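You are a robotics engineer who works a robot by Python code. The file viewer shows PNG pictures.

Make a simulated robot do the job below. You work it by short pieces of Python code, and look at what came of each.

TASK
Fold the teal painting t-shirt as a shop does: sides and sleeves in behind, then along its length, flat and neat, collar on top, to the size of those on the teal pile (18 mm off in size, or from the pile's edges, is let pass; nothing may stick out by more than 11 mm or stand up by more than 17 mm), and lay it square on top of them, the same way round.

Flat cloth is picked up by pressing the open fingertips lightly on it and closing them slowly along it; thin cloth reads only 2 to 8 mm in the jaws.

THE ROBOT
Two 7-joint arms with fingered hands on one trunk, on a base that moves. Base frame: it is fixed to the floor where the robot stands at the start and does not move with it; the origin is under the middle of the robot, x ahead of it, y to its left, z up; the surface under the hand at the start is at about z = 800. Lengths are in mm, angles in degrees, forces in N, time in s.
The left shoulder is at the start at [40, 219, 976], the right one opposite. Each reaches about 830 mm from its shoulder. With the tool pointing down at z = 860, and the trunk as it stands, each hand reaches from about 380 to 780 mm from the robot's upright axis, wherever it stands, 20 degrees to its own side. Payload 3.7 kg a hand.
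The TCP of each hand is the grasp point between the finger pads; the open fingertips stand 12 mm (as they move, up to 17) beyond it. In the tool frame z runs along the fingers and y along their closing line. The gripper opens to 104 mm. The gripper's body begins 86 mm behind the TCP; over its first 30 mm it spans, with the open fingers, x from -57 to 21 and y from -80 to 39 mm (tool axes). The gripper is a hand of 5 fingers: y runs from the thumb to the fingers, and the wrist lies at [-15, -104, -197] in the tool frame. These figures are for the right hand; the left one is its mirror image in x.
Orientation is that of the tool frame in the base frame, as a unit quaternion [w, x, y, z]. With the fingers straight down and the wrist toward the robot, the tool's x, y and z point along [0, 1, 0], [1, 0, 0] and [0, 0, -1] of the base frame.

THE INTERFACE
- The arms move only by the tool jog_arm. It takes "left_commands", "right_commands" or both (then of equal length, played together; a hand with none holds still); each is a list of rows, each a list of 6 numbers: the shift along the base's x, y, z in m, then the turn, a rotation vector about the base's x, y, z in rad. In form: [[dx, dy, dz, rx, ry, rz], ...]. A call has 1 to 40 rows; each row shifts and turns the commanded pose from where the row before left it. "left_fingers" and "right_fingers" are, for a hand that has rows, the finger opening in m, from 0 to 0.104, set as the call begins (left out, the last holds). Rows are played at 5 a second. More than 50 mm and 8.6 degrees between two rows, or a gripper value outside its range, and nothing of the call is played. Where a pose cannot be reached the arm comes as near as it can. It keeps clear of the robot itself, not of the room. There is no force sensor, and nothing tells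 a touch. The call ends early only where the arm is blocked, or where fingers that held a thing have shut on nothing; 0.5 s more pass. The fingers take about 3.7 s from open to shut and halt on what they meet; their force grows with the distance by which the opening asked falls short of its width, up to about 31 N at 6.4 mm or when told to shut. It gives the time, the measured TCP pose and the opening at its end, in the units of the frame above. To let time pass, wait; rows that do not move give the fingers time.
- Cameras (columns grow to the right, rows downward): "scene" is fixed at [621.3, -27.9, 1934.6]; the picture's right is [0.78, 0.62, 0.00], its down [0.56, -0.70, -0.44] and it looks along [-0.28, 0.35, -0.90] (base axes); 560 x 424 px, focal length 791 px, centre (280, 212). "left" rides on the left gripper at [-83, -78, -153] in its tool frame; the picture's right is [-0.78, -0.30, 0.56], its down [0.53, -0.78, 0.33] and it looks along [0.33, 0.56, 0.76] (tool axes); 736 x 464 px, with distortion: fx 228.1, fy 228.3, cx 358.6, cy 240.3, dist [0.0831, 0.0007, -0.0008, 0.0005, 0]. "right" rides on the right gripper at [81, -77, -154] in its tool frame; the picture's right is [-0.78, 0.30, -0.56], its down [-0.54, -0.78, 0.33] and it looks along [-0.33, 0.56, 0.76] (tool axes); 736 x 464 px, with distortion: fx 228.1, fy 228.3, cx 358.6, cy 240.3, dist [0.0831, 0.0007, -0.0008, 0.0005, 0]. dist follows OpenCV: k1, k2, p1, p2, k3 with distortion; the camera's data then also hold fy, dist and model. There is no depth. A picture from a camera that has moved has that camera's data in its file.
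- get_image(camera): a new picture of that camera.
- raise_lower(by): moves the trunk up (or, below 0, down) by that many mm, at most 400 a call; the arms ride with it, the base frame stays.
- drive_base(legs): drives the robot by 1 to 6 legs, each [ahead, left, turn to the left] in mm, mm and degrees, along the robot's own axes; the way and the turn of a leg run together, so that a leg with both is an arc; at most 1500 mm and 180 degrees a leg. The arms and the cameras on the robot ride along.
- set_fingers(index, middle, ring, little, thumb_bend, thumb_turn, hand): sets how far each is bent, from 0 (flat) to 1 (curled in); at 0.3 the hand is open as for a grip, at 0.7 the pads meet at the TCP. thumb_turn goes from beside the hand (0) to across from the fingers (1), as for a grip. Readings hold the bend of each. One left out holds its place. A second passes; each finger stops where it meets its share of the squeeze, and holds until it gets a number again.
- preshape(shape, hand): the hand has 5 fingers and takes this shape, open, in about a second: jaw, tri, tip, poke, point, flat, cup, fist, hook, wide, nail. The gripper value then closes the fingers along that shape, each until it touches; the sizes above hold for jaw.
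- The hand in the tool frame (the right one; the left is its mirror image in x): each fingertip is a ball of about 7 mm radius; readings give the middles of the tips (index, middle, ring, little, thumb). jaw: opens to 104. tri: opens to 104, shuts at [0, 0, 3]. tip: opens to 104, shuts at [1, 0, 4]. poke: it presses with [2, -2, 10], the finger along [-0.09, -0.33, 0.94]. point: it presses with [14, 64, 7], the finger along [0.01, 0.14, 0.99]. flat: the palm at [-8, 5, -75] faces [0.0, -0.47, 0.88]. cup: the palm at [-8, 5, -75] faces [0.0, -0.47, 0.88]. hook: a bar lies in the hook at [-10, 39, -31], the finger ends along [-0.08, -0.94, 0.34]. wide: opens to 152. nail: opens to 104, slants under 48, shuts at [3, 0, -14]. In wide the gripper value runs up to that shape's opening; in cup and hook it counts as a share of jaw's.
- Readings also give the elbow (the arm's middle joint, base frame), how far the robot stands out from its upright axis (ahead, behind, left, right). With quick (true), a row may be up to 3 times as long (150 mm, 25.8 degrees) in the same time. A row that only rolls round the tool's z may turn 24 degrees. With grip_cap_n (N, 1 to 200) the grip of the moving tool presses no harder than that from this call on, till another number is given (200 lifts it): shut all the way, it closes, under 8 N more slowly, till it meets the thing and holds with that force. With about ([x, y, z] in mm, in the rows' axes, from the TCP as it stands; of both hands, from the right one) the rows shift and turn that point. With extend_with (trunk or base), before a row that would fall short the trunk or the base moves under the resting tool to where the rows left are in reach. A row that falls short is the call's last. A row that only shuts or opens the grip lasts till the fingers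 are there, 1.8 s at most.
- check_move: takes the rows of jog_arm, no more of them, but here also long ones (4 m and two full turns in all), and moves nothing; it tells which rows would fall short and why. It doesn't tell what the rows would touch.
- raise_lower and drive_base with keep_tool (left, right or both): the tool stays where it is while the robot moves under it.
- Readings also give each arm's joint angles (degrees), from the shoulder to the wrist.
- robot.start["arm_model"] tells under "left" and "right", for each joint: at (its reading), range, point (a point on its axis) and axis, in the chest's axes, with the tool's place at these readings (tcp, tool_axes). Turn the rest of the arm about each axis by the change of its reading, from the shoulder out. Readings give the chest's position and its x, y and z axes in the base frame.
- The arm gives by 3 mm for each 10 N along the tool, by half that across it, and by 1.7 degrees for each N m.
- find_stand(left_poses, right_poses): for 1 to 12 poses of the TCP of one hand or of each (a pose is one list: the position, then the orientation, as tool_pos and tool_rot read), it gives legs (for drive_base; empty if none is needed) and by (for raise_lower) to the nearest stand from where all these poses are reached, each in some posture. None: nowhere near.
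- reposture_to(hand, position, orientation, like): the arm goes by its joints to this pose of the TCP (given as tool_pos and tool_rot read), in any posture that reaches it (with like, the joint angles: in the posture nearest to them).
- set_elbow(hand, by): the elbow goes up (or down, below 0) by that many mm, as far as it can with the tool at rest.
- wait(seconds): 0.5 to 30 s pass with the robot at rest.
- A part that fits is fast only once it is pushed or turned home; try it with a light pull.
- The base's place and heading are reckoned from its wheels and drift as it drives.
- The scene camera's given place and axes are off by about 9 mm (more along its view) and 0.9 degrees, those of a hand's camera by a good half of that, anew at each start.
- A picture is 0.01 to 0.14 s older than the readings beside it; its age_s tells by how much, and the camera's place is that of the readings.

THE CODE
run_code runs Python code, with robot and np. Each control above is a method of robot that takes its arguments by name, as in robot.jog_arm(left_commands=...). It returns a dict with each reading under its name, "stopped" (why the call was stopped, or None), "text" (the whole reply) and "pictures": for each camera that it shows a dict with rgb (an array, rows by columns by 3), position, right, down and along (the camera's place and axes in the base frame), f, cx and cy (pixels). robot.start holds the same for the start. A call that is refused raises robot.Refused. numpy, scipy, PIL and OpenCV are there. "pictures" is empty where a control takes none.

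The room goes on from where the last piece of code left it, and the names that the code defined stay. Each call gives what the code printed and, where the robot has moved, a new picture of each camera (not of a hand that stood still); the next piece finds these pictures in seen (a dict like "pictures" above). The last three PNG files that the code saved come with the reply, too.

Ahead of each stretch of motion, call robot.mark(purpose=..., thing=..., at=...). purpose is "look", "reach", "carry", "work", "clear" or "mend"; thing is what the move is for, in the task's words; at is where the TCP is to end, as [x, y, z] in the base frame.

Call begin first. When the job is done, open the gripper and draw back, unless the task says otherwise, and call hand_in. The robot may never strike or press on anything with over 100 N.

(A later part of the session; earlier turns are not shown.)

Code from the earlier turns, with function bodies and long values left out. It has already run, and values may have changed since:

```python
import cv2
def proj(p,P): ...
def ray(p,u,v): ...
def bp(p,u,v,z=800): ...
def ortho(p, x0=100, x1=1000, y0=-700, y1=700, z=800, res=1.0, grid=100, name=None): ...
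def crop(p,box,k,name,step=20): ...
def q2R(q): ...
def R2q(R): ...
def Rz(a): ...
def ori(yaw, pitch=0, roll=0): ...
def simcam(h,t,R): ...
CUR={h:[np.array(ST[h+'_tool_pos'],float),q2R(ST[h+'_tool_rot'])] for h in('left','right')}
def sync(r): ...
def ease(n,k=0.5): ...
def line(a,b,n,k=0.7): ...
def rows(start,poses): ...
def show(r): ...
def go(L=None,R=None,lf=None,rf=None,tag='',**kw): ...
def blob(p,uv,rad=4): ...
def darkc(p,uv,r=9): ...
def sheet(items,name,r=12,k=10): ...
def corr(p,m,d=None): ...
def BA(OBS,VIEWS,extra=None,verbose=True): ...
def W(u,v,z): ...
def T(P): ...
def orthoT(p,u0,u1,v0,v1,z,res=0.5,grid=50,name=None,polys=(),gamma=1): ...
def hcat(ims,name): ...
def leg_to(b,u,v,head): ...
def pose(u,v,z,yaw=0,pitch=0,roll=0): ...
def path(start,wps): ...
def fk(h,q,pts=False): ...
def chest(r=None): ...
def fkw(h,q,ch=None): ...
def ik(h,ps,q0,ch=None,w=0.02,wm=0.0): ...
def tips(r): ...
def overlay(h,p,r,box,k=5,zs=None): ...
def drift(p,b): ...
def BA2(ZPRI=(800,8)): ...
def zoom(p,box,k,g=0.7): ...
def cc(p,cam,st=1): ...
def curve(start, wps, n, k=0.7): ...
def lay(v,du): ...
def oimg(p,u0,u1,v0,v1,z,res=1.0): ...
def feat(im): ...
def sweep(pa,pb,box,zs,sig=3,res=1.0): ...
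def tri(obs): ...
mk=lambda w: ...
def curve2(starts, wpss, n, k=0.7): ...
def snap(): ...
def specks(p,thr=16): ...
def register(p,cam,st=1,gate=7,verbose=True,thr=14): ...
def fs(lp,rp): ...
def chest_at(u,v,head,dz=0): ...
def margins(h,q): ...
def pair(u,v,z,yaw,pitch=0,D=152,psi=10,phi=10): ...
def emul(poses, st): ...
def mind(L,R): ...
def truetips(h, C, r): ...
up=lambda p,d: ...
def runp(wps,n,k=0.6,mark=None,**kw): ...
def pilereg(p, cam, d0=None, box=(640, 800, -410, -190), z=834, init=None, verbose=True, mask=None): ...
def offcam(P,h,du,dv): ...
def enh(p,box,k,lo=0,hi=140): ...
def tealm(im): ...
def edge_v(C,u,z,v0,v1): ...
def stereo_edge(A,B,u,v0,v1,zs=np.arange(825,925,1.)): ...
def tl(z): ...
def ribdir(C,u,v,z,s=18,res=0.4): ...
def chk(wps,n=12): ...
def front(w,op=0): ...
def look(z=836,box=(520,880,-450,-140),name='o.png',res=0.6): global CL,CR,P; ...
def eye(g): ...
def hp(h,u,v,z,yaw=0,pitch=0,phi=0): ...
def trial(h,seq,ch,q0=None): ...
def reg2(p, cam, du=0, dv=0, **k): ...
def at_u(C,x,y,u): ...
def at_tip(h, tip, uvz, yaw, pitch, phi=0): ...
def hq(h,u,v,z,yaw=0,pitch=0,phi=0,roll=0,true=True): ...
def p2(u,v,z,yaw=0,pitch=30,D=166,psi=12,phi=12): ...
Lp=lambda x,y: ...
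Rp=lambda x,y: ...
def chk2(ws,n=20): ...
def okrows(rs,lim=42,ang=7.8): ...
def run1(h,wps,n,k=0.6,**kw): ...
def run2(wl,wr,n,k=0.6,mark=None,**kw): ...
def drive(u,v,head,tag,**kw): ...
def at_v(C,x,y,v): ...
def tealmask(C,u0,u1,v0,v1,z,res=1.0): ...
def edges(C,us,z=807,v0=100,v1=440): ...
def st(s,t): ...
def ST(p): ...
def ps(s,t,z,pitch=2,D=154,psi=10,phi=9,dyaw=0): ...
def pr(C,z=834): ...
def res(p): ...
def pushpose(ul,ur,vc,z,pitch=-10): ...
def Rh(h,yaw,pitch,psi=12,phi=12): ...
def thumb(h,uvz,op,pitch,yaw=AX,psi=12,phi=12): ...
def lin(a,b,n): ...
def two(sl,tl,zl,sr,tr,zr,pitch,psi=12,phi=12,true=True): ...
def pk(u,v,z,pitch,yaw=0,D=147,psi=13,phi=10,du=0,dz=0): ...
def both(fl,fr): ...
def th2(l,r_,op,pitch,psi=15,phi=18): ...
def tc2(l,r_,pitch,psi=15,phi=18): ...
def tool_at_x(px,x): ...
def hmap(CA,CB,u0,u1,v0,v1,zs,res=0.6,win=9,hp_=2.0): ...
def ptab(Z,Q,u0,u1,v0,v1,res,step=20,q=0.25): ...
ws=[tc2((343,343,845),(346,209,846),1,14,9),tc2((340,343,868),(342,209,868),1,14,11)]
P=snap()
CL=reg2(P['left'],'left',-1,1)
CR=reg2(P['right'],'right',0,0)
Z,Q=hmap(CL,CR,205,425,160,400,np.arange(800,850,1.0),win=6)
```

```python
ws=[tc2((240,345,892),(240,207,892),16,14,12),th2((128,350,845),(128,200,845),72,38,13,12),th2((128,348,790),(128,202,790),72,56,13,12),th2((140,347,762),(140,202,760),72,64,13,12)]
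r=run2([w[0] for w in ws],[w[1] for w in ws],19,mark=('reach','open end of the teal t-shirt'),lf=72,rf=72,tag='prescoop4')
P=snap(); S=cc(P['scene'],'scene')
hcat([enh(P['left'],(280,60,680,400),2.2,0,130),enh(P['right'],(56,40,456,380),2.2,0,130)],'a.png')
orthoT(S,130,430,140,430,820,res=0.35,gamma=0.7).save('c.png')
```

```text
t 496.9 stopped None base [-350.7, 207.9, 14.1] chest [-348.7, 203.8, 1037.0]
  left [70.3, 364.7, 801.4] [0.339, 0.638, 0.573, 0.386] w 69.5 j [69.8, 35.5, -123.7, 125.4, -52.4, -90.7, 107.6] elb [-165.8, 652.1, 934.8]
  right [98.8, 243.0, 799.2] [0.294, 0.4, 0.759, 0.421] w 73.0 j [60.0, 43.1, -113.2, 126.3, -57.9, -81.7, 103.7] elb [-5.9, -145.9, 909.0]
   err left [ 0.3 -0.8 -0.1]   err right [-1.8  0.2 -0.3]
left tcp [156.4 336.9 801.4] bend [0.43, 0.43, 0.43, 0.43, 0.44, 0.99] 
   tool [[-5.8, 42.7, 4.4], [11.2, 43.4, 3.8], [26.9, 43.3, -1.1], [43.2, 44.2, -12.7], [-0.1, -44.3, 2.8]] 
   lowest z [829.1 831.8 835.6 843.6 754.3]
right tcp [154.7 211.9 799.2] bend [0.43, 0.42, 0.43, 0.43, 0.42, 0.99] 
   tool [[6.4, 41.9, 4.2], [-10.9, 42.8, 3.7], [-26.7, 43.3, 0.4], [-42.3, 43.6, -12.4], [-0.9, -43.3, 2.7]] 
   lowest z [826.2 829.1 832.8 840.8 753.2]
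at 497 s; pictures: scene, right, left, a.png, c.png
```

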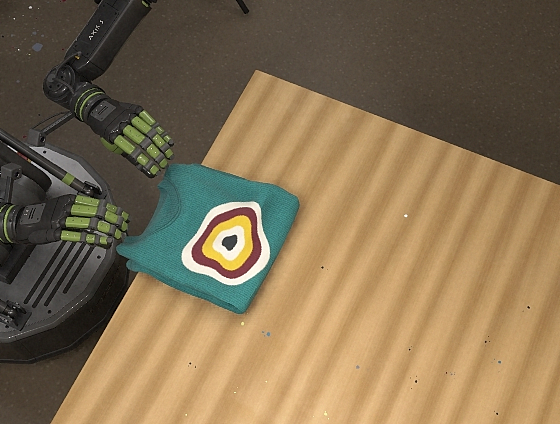

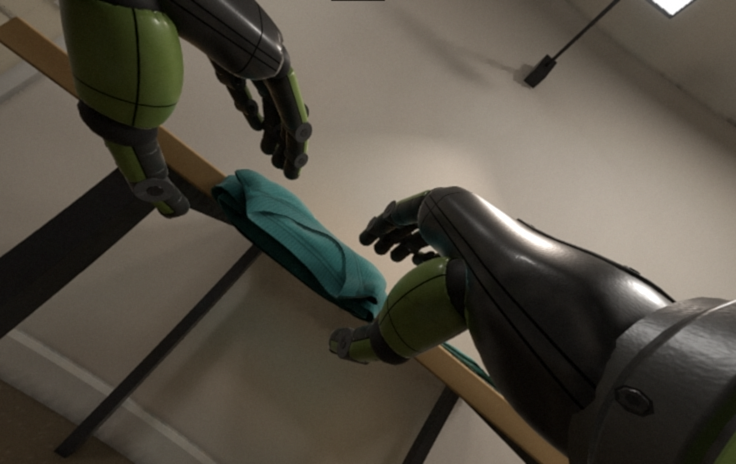

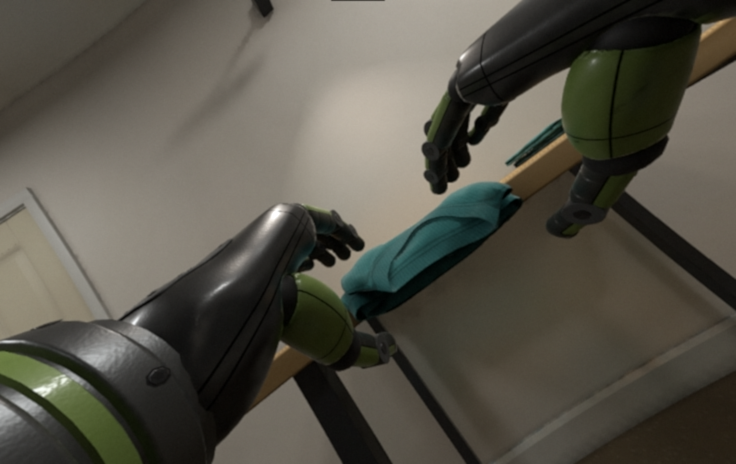

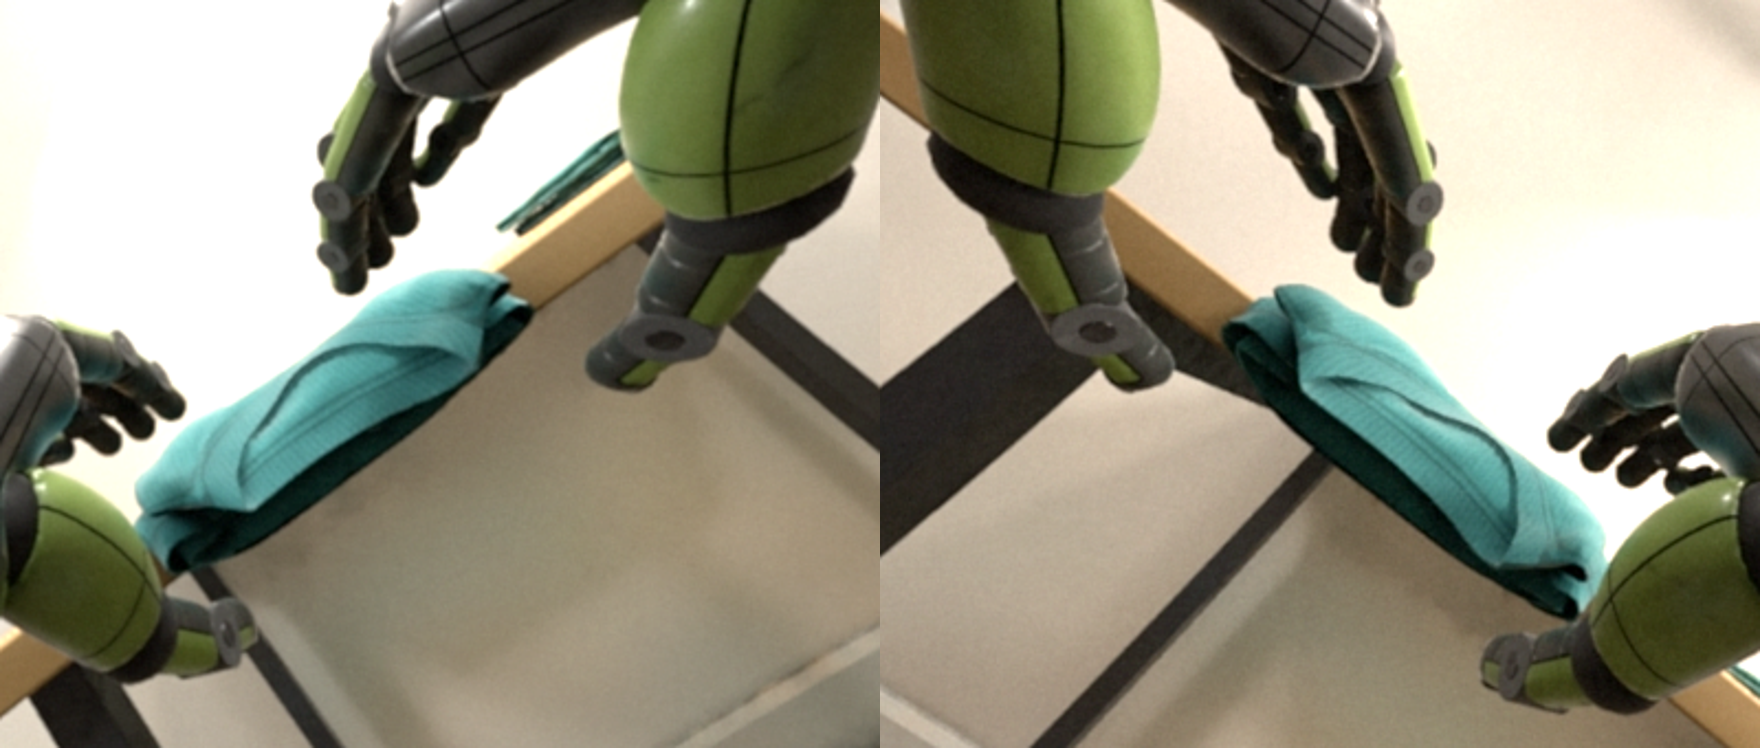

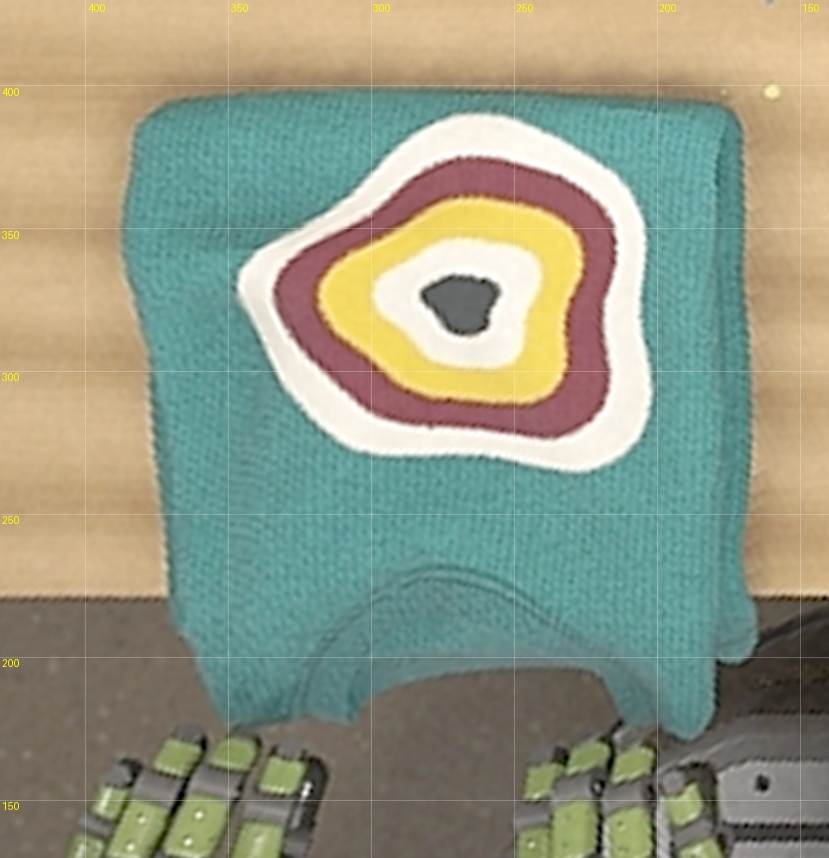

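```python
A=cc(P['left'],'left'); B=cc(P['right'],'right')
Pl=dict(P['left']); Pl['rgb']=np.clip(P['left']['rgb']*1.8,0,255).astype(np.uint8); Pr=dict(P['right']); Pr['rgb']=np.clip(P['right']['rgb']*1.8,0,255).astype(np.uint8)
crop(Pl,(330,170,540,335),5,'a.png'); crop(Pr,(195,160,405,335),5,'b.png')
for nm,a,b in [('L sh corner',(348,293),(237,172)),('L ear',(392,292),(247,215)),('R ear',(498,226),(336,298)),('R sh corner',(511,188),(377,303)),('hem L',(360,319),(213,192)),('hem R',(522,201),(372,320))]:
    print(nm,tri([(A,a),(B,b)]))
for nm,q,a,b in [('L ear',(178,307),(392,292),(247,215)),('L sh',(177,351),(348,293),(237,172)),('R sh',(172,185),(511,188),(377,303)),('R ear',(175,206),(498,226),(336,298)),('hem R',(200,170),(522,201),(372,320))]:
    s_=proj(S,W(*q,820)); print(nm,tri([(S,s_),(A,a)])[0],tri([(S,s_),(B,b)])[0])
```

```text
L sh corner (array([202.6, 360.3, 808.3]), [array([-1.3, -3.4]), array([-3.5,  2. ])])
L ear (array([191.2, 322.7, 783.1]), [array([-1.3, -2.9]), array([-2.9,  1.8])])
R ear (array([181.6, 213.8, 774.5]), [array([-1. , -1.4]), array([-1.2,  1.1])])
R sh corner (array([193.2, 178.2, 793.2]), [array([-0.7, -1.2]), array([-0.9,  0.9])])
hem L (array([210.6, 367.5, 779.8]), [array([-1.4, -3.6]), array([-4.,  2.])])
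hem R (array([217.3, 165.6, 775.9]), [array([-1. , -1.5]), array([-1.2,  1.2])])
L ear [164.2 322.  783.3] [167.9 316.6 788.4]
L sh [172.1 356.  805.5] [176.9 350.2 812.3]
R sh [162.4 194.5 793.5] [161.8 189.8 794.9]
R ear [158.8 222.2 776. ] [159.  218.  778.3]
hem R [185.2 183.2 777.9] [185.  178.5 780.4]
at 497 s; pictures: a.png, b.png
```

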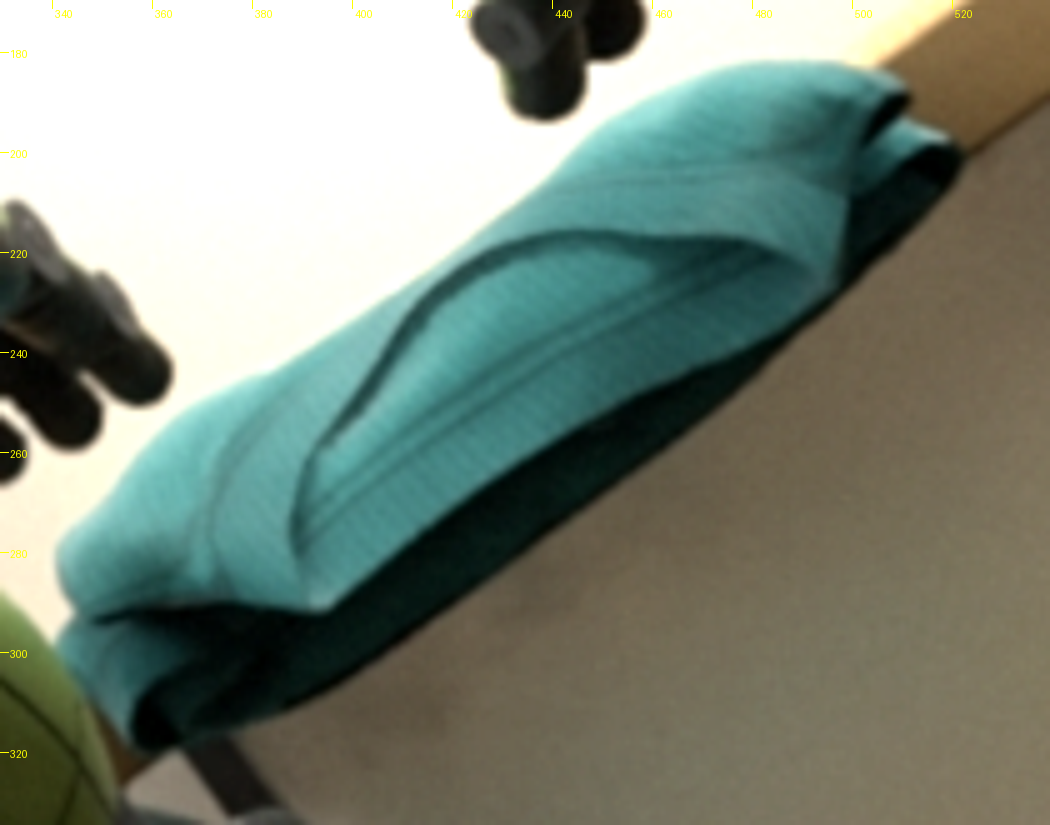

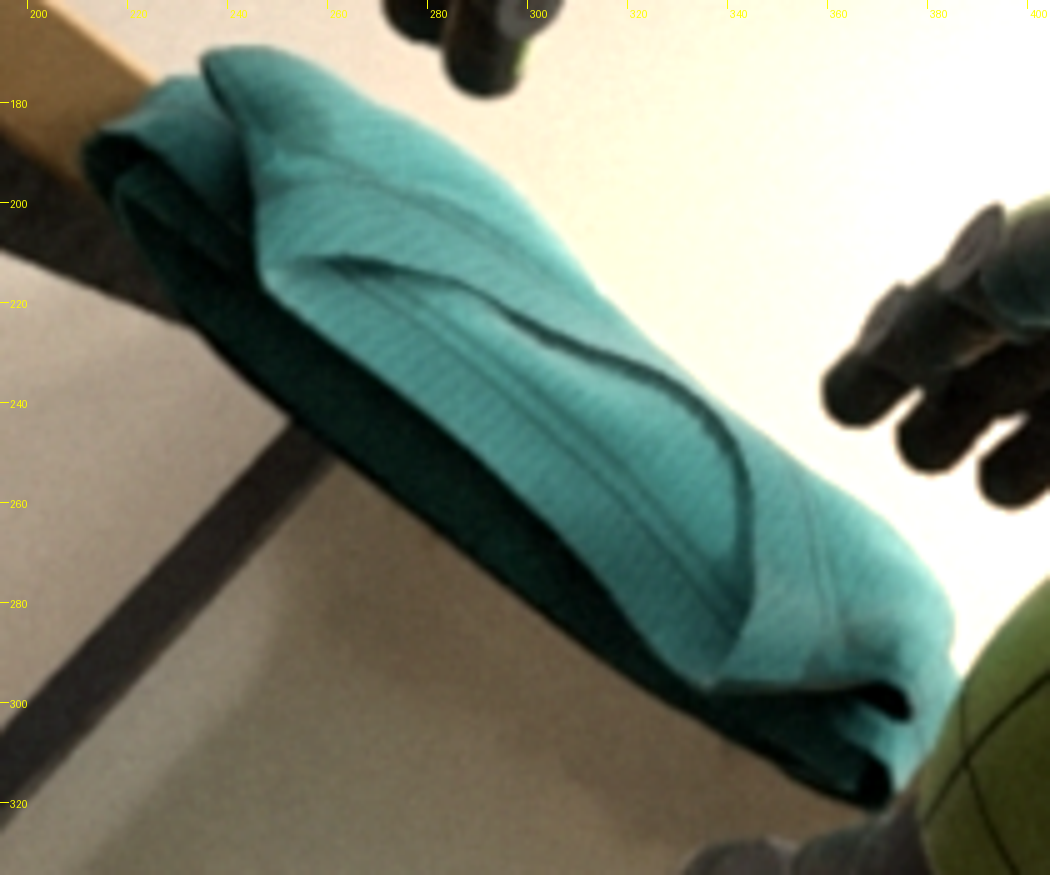

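```python
ws=[th2((165,344,752),(165,202,749),72,72,13,12),th2((192,343,753),(192,202,751),72,74,13,12),th2((213,343,756),(213,202,754),72,74,13,12),th2((206,343,766),(206,202,765),72,73,13,12),th2((201,343,780),(201,202,779),72,70,13,12),th2((200,343,797),(200,202,797),72,66,13,12)]
ch=chest()
for i,h in enumerate(('left','right')): trial(h,[w[i] for w in ws[1::2]],ch)
w=ws[2]; print(T(w[1][0]+w[1][1]@np.array([6,43,4])).round())
r=run2([w[0] for w in ws],[w[1] for w in ws],17,mark=('reach','open end of the teal t-shirt'),tag='scoop4')
P=snap(); S=cc(P['scene'],'scene')
hcat([enh(P['left'],(280,100,640,400),2.5,0,120),enh(P['right'],(96,70,456,370),2.5,0,120)],'a.png')
orthoT(S,130,430,140,430,820,res=0.35,gamma=0.7).save('c.png')
```

```text
left  err 0.0 q [  69.   32. -124.  111.  -60.  -90.  115.] min margin 23.0 elbow [  5. 653. 927.] wrist [ -6. 411. 761.]
left  err 0.0 q [  71.   32. -123.  112.  -57.  -87.  115.] min margin 24.0 elbow [  8. 656. 939.] wrist [  8. 411. 778.]
left  err 0.0 q [  77.   36. -120.  120.  -46.  -83.  111.] min margin 24.0 elbow [  9. 671. 969.] wrist [  5. 411. 833.]
right  err 0.0 q [  60.   39. -113.  112.  -67.  -81.  112.] min margin 32.0 elbow [ -28. -123.  901.] wrist [ -6. 134. 759.]
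right  err 0.0 q [  63.   39. -112.  112.  -64.  -79.  112.] min margin 32.0 elbow [ -24. -125.  911.] wrist [  8. 134. 777.]
right  err 0.0 q [  68.   43. -110.  121.  -51.  -75.  106.] min margin 23.0 elbow [ -22. -139.  938.] wrist [  5. 134. 833.]
[236. 227. 834.]
t 500.9 stopped None base [-350.7, 207.9, 14.1] chest [-348.3, 204.0, 1036.5]
  left [127.4, 375.5, 836.5] [0.347, 0.634, 0.564, 0.399] w 69.5 j [74.0, 37.0, -116.4, 120.5, -47.3, -80.7, 108.7] elb [-164.1, 659.0, 956.0]
  right [155.6, 256.9, 837.7] [0.304, 0.395, 0.752, 0.432] w 73.3 j [67.5, 43.3, -108.9, 122.2, -50.7, -74.6, 105.8] elb [7.8, -141.9, 937.9]
   err left [-0.4 -0.3 -0.6]   err right [-1.9 -0.1  0.6]
left tcp [214.5 333.5 836.5] bend [0.43, 0.43, 0.43, 0.43, 0.44, 0.99] 
   tool [[-5.8, 42.7, 4.4], [11.2, 43.4, 3.8], [26.9, 43.3, -1.1], [43.2, 44.2, -12.7], [-0.1, -44.3, 2.8]] 
   lowest z [864.9 867.8 871.6 879.4 788.8]
right tcp [213.1 211.6 837.7] bend [0.43, 0.42, 0.43, 0.43, 0.42, 0.99] 
   tool [[6.4, 41.9, 4.2], [-10.9, 42.8, 3.7], [-26.7, 43.3, 0.4], [-42.3, 43.6, -12.4], [0.1, -42.8, 3.2]] 
   lowest z [865.4 868.4 872.1 879.9 791.2]
at 502 s; pictures: scene, right, left, a.png, c.png
```

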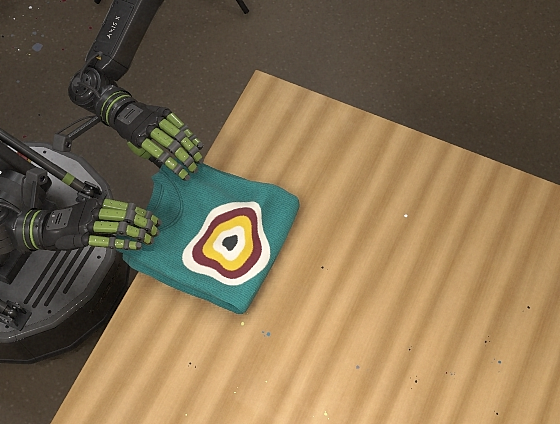

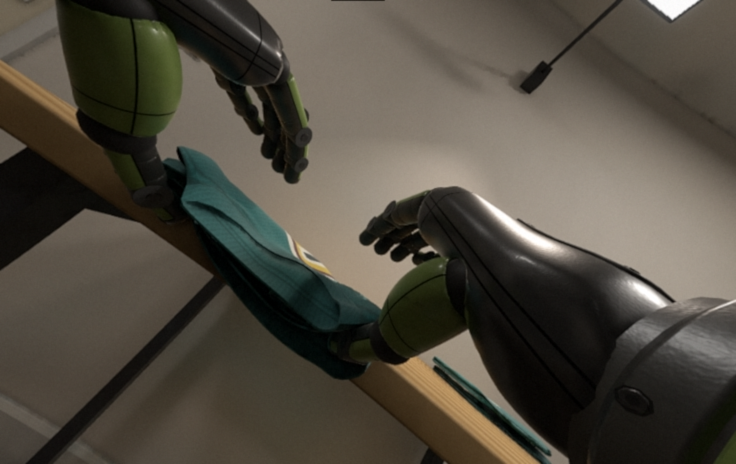

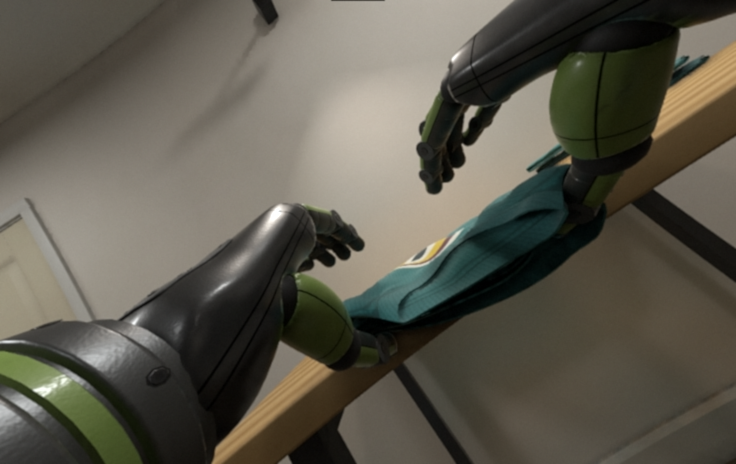

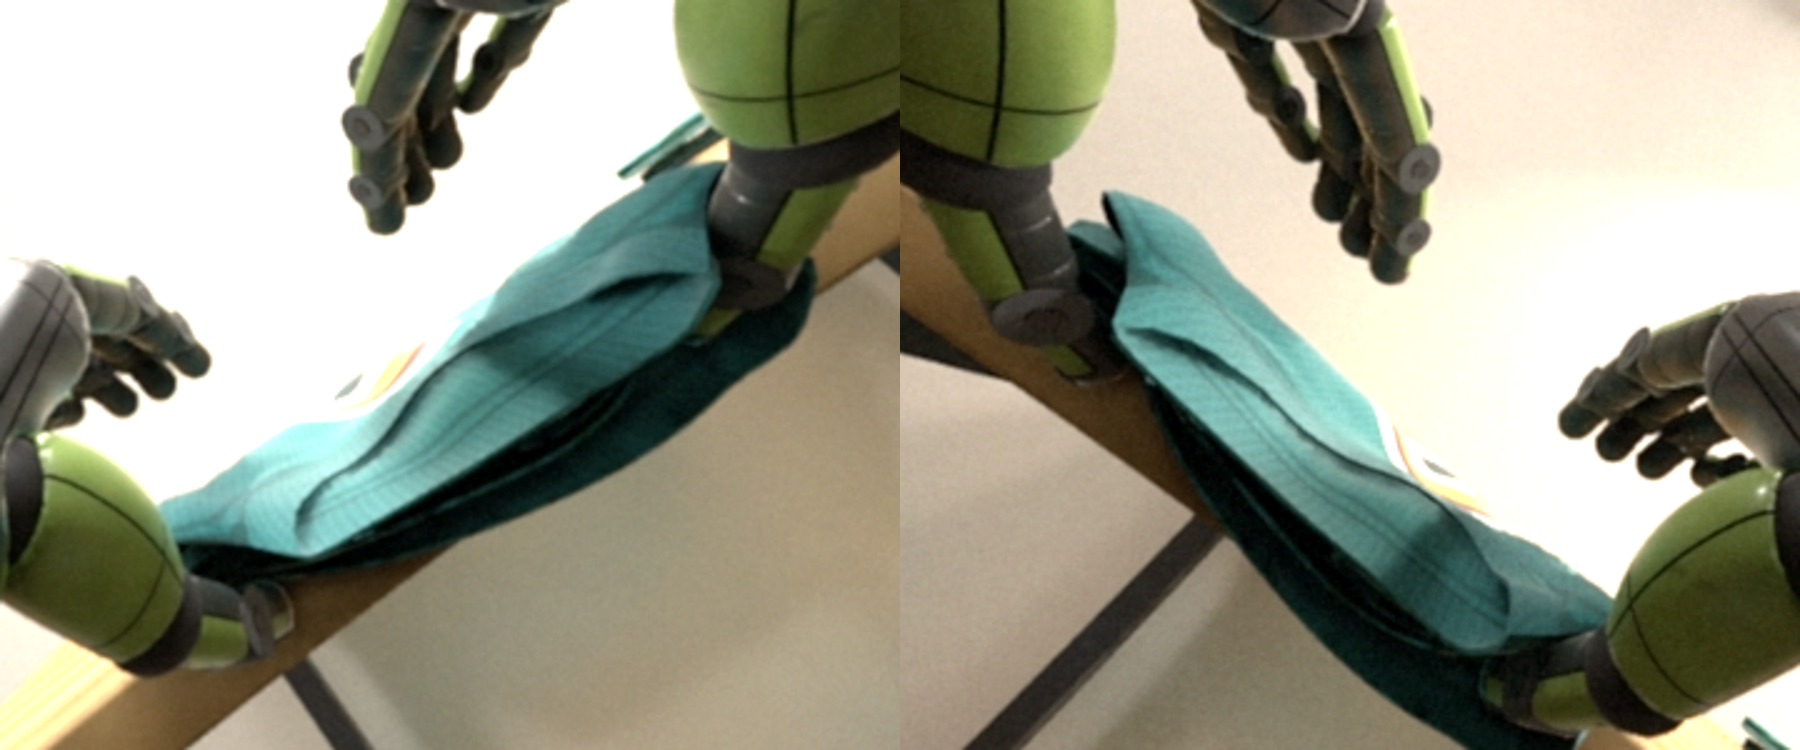

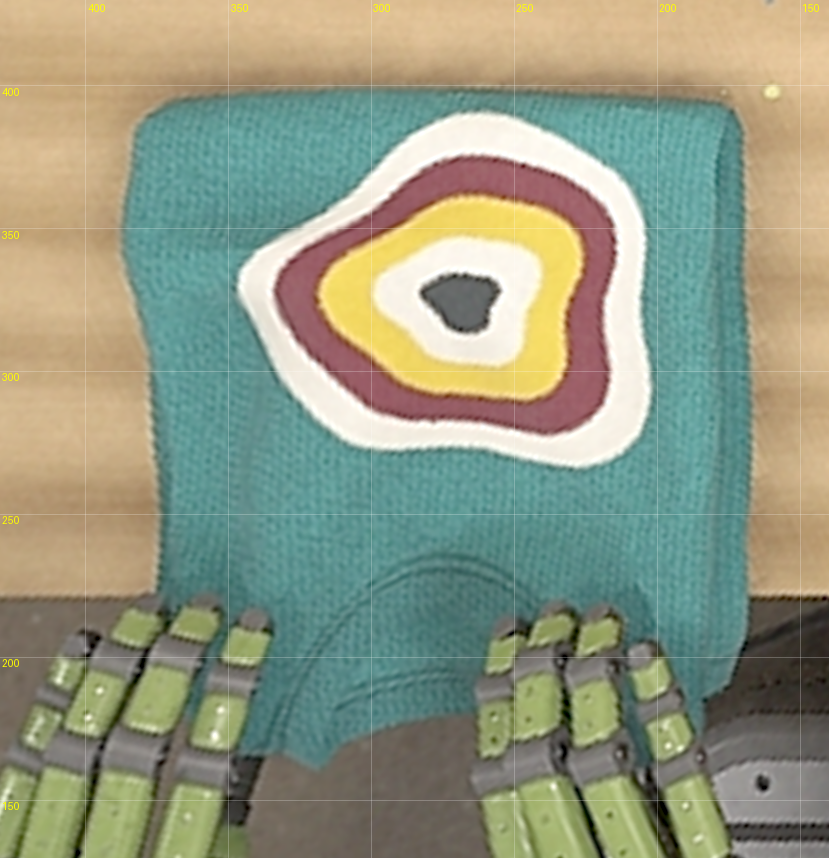

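```python
hcat([enh(P['left'],(330,290,450,380),6,0,70),enh(P['right'],(130,140,250,280),5,0,70)],'a.png')
hcat([enh(P['left'],(510,150,630,290),5,0,70),enh(P['right'],(280,290,400,390),6,0,70)],'b.png')
```

```text
at 502 s; pictures: a.png, b.png
```

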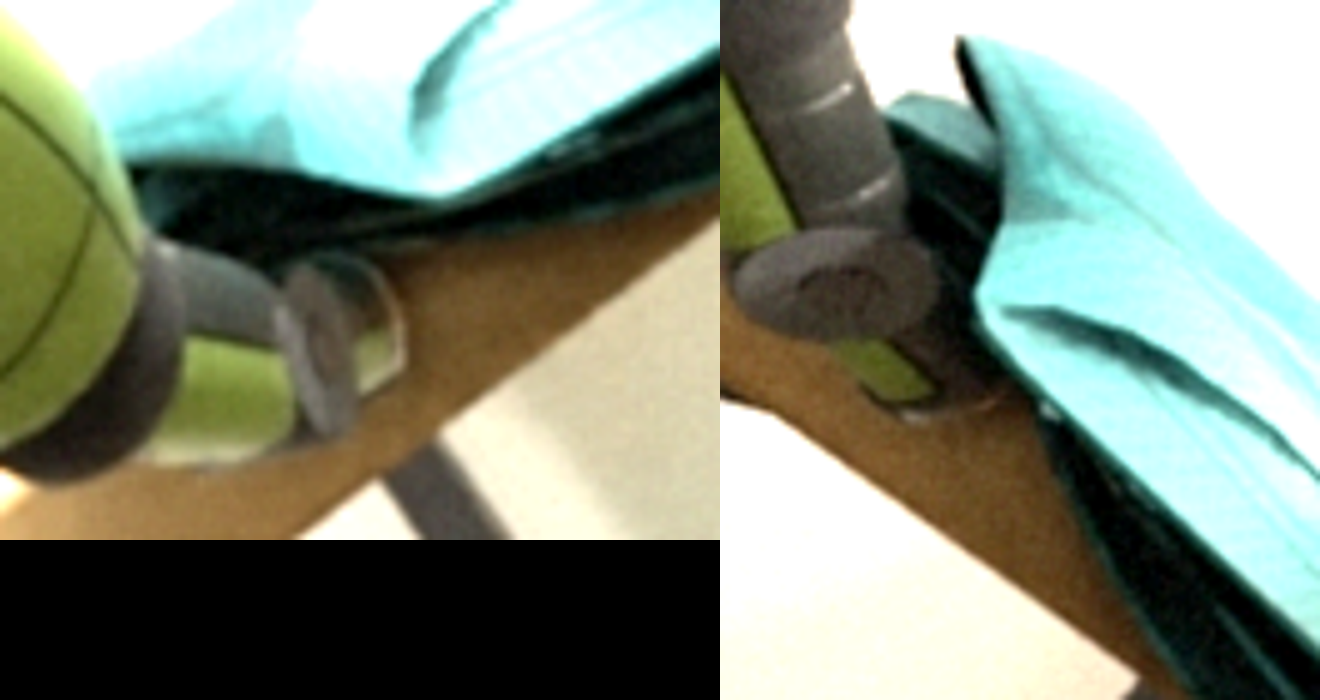

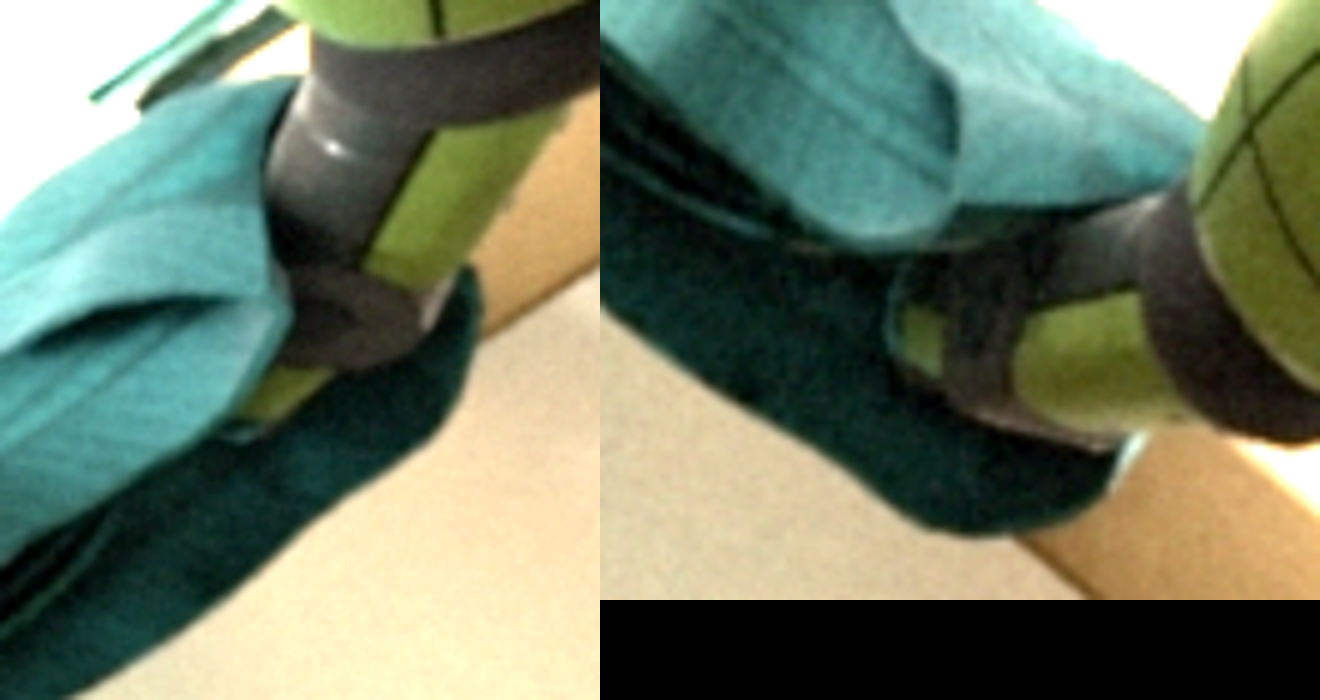

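```python
wL=thumb('left',(205,344,809),4,60,0,13,12)
L_=lin(CUR['left'],wL,6)+[wL]*6
wr=[thumb('right',(188,202,788),72,68,0,13,12),thumb('right',(180,202,768),72,73,0,13,12),thumb('right',(190,202,751),72,76,0,13,12)]
R_=curve(CUR['right'],wr,12,0.6)
robot.mark(purpose='mend',thing='open end of the teal t-shirt',at=R_[-1][0].round().tolist())
r=go(L_,R_,lf=0,tag='closeL4'); tips(r)
P=snap(); S=cc(P['scene'],'scene')
hcat([enh(P['left'],(300,120,660,380),2.5,0,100),enh(P['right'],(96,70,456,370),2.5,0,100)],'a.png')
A=cc(P['left'],'left'); B=cc(P['right'],'right')
```

```text
t 504.8 stopped None base [-350.7, 207.9, 14.1] chest [-348.3, 204.1, 1036.5]
  left [118.7, 382.1, 818.8] [0.326, 0.649, 0.585, 0.361] w 17.1 j [73.6, 39.2, -116.1, 122.5, -42.9, -78.2, 108.7] elb [-173.1, 667.1, 956.0]
  right [138.8, 253.1, 793.6] [0.359, 0.362, 0.714, 0.48] w 73.3 j [59.7, 38.7, -114.5, 111.4, -69.6, -83.0, 112.2] elb [1.0, -124.0, 899.2]
   err left [ 0.2 -0.3  0.2]   err right [-2.   0.2  0.5]
left tcp [207.6 342.  818.8] bend [0.7, 0.7, 0.71, 0.44, 0.55, 1.0] 
   tool [[-6.1, 3.6, 3.7], [11.3, 7.6, 4.0], [27.2, 1.6, 0.3], [43.1, 43.7, -13.2], [0.0, -30.1, 3.2]] 
   lowest z [812.4 817.1 815.4 859.5 784.7]
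right tcp [195.9 212.  793.6] bend [0.43, 0.42, 0.43, 0.43, 0.42, 0.99] 
   tool [[6.4, 41.9, 4.2], [-10.9, 42.8, 3.7], [-26.7, 43.3, 0.4], [-42.3, 43.6, -12.4], [0.1, -42.8, 3.2]] 
   lowest z [824.  827.8 831.8 838.3 745.2]
at 506 s; pictures: scene, right, left, a.png
```

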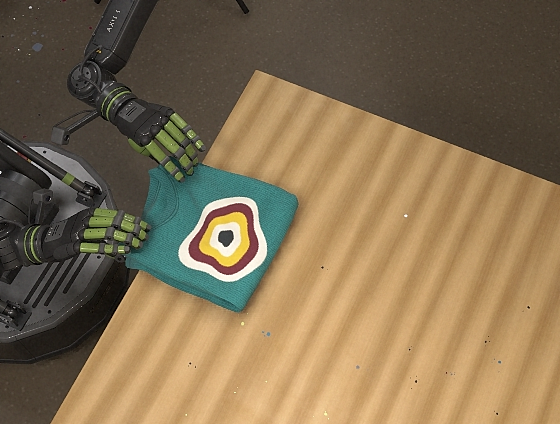

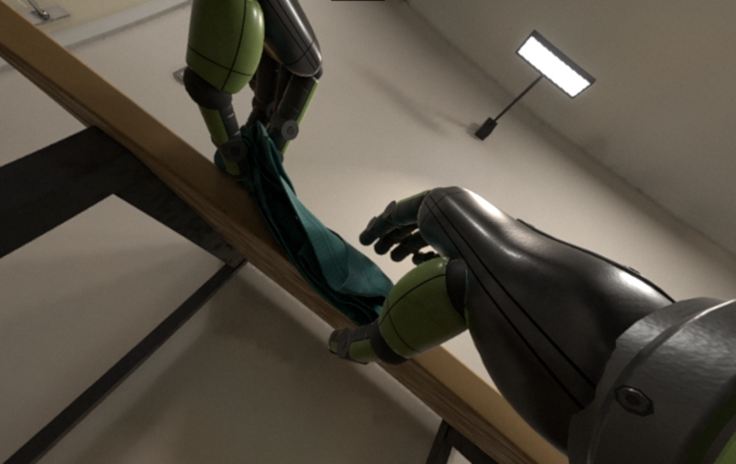

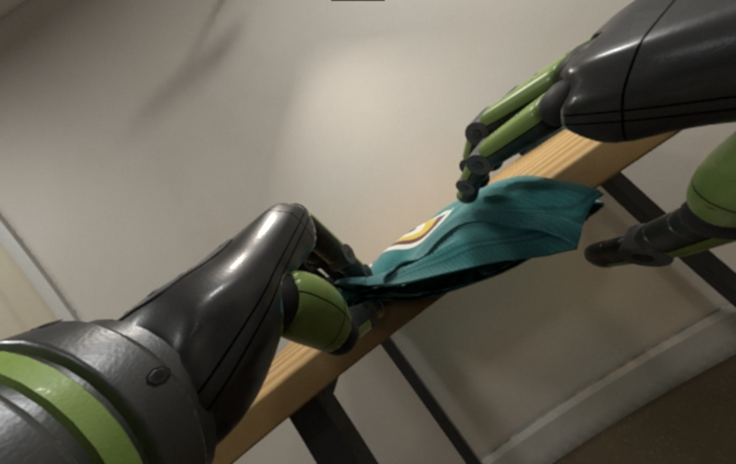

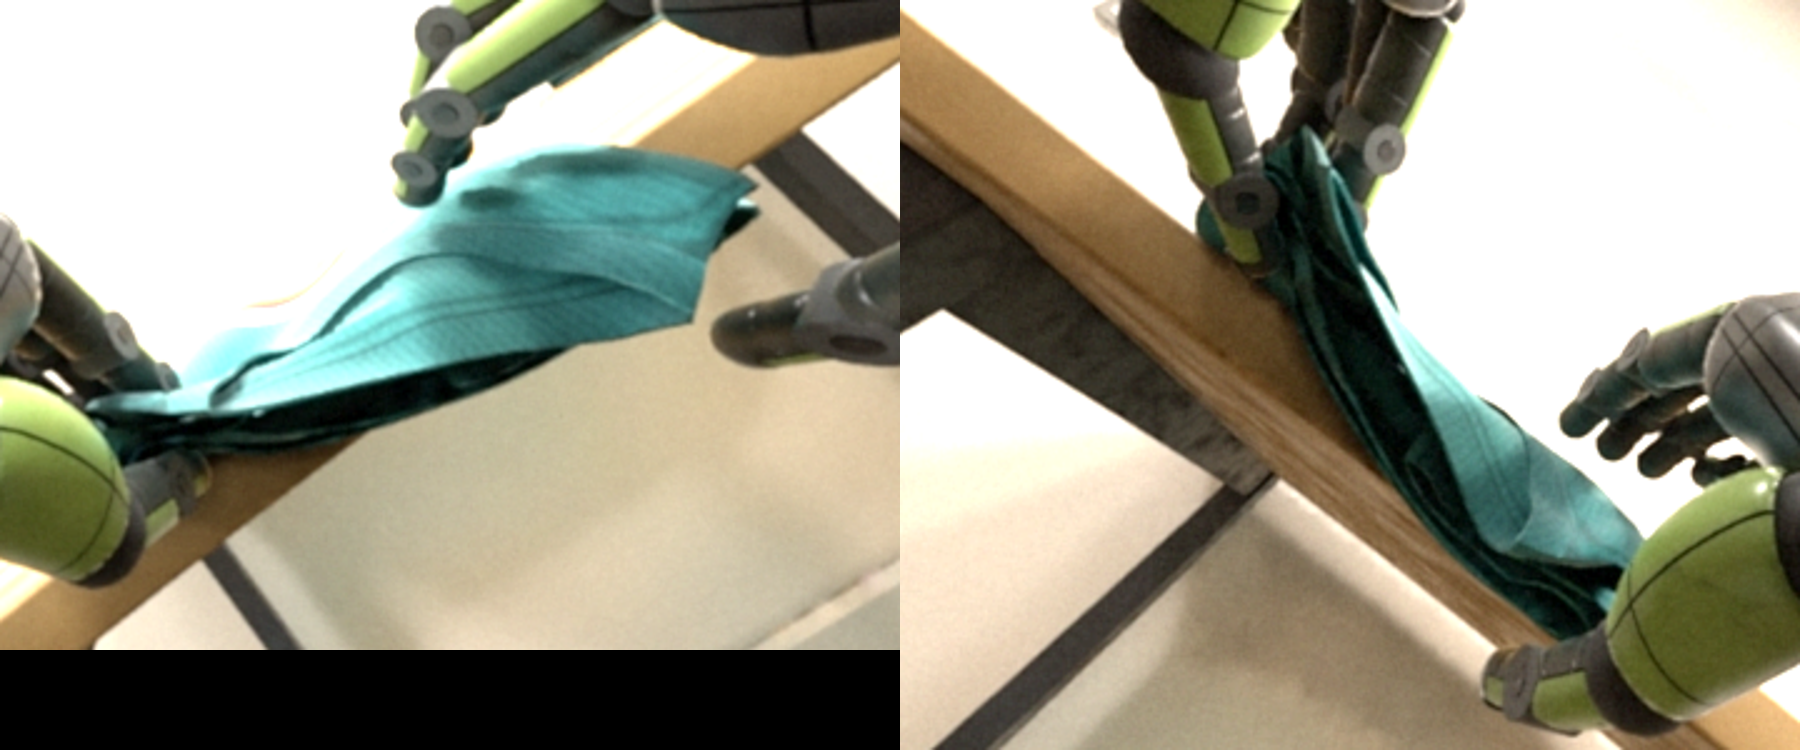

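```python
r=go([tuple(CUR['left'])]*5,None,lf=0,tag='closeL4b'); tips(r)
P=snap(); S=cc(P['scene'],'scene')
hcat([enh(P['left'],(280,220,460,380),5,0,90),enh(P['right'],(180,60,340,220),5,0,90)],'a.png')
```

```text
t 507.1 stopped None base [-350.7, 207.9, 14.1] chest [-348.6, 204.0, 1036.5]
  left [118.3, 382.0, 819.9] [0.327, 0.648, 0.585, 0.362] w 0.0 j [73.7, 39.2, -116.1, 122.6, -43.0, -78.3, 108.7] elb [-173.1, 667.1, 956.0]
  right [138.9, 252.9, 793.5] [0.359, 0.362, 0.714, 0.48] w 73.3 j [59.7, 38.7, -114.4, 111.4, -69.5, -83.0, 112.2] elb [1.0, -124.0, 899.2]
   err left [-0.2 -0.4  1.3]   err right [-1.9  0.   0.4]
left tcp [207.2 342.  819.9] bend [0.7, 0.71, 0.72, 0.48, 0.61, 1.0] 
   tool [[-6.7, 1.5, 3.3], [12.5, 0.9, 5.0], [27.8, -0.1, 0.4], [43.3, 37.5, -11.9], [0.0, -17.7, 1.7]] 
   lowest z [811.9 812.1 815.  854.7 797. ]
right tcp [196.  211.8 793.5] bend [0.43, 0.42, 0.43, 0.43, 0.42, 0.99] 
   tool [[6.4, 41.9, 4.2], [-10.9, 42.8, 3.7], [-26.7, 43.3, 0.4], [-42.3, 43.6, -12.4], [0.1, -42.8, 3.2]] 
   lowest z [823.9 827.7 831.7 838.2 745.1]
at 507 s; pictures: scene, a.png
```

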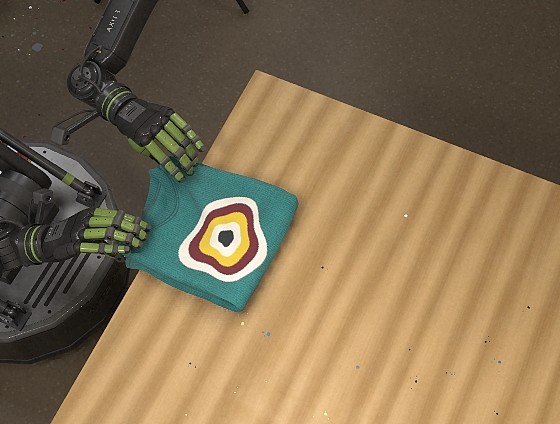

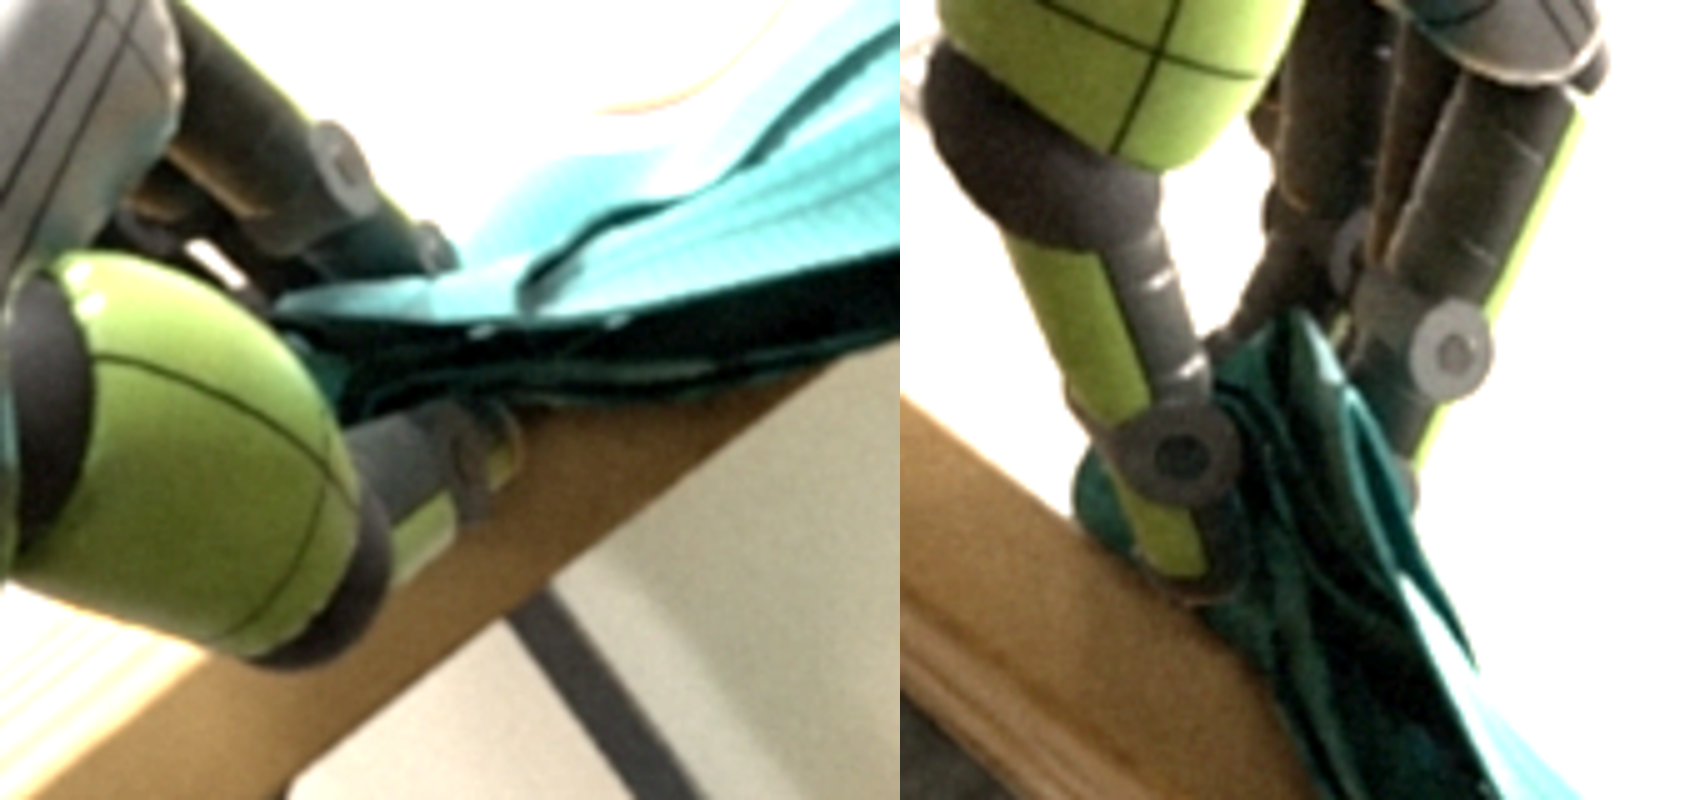

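```python
A=cc(P['left'],'left'); B=cc(P['right'],'right')
Pr=dict(P['right']); Pr['rgb']=np.clip(P['right']['rgb']*2.4,0,255).astype(np.uint8); crop(Pr,(290,250,410,370),7,'a.png',step=10)
for u in(190,200,210): print(u,[at_u(B,*q,u) for q in[(362,326),(345,315),(330,303)]])
print(proj(B,W(215,202,777)).round(),proj(B,W(215,230,777)).round(),proj(B,W(215,202,802)).round())
orthoT(S,130,430,140,430,820,res=0.35,gamma=0.7).save('c.png')
```

```text
190 [array([190. , 190.2, 767.8]), array([190. , 204.9, 766.5]), array([190. , 218.7, 766.7])]
200 [array([200. , 187.4, 768.8]), array([200. , 202.9, 767.5]), array([200. , 217.6, 767.7])]
210 [array([210. , 184.6, 769.8]), array([210. , 201. , 768.4]), array([210. , 216.4, 768.7])]
[349. 305.] [322. 285.] [365. 281.]
at 507 s; pictures: a.png, c.png
```

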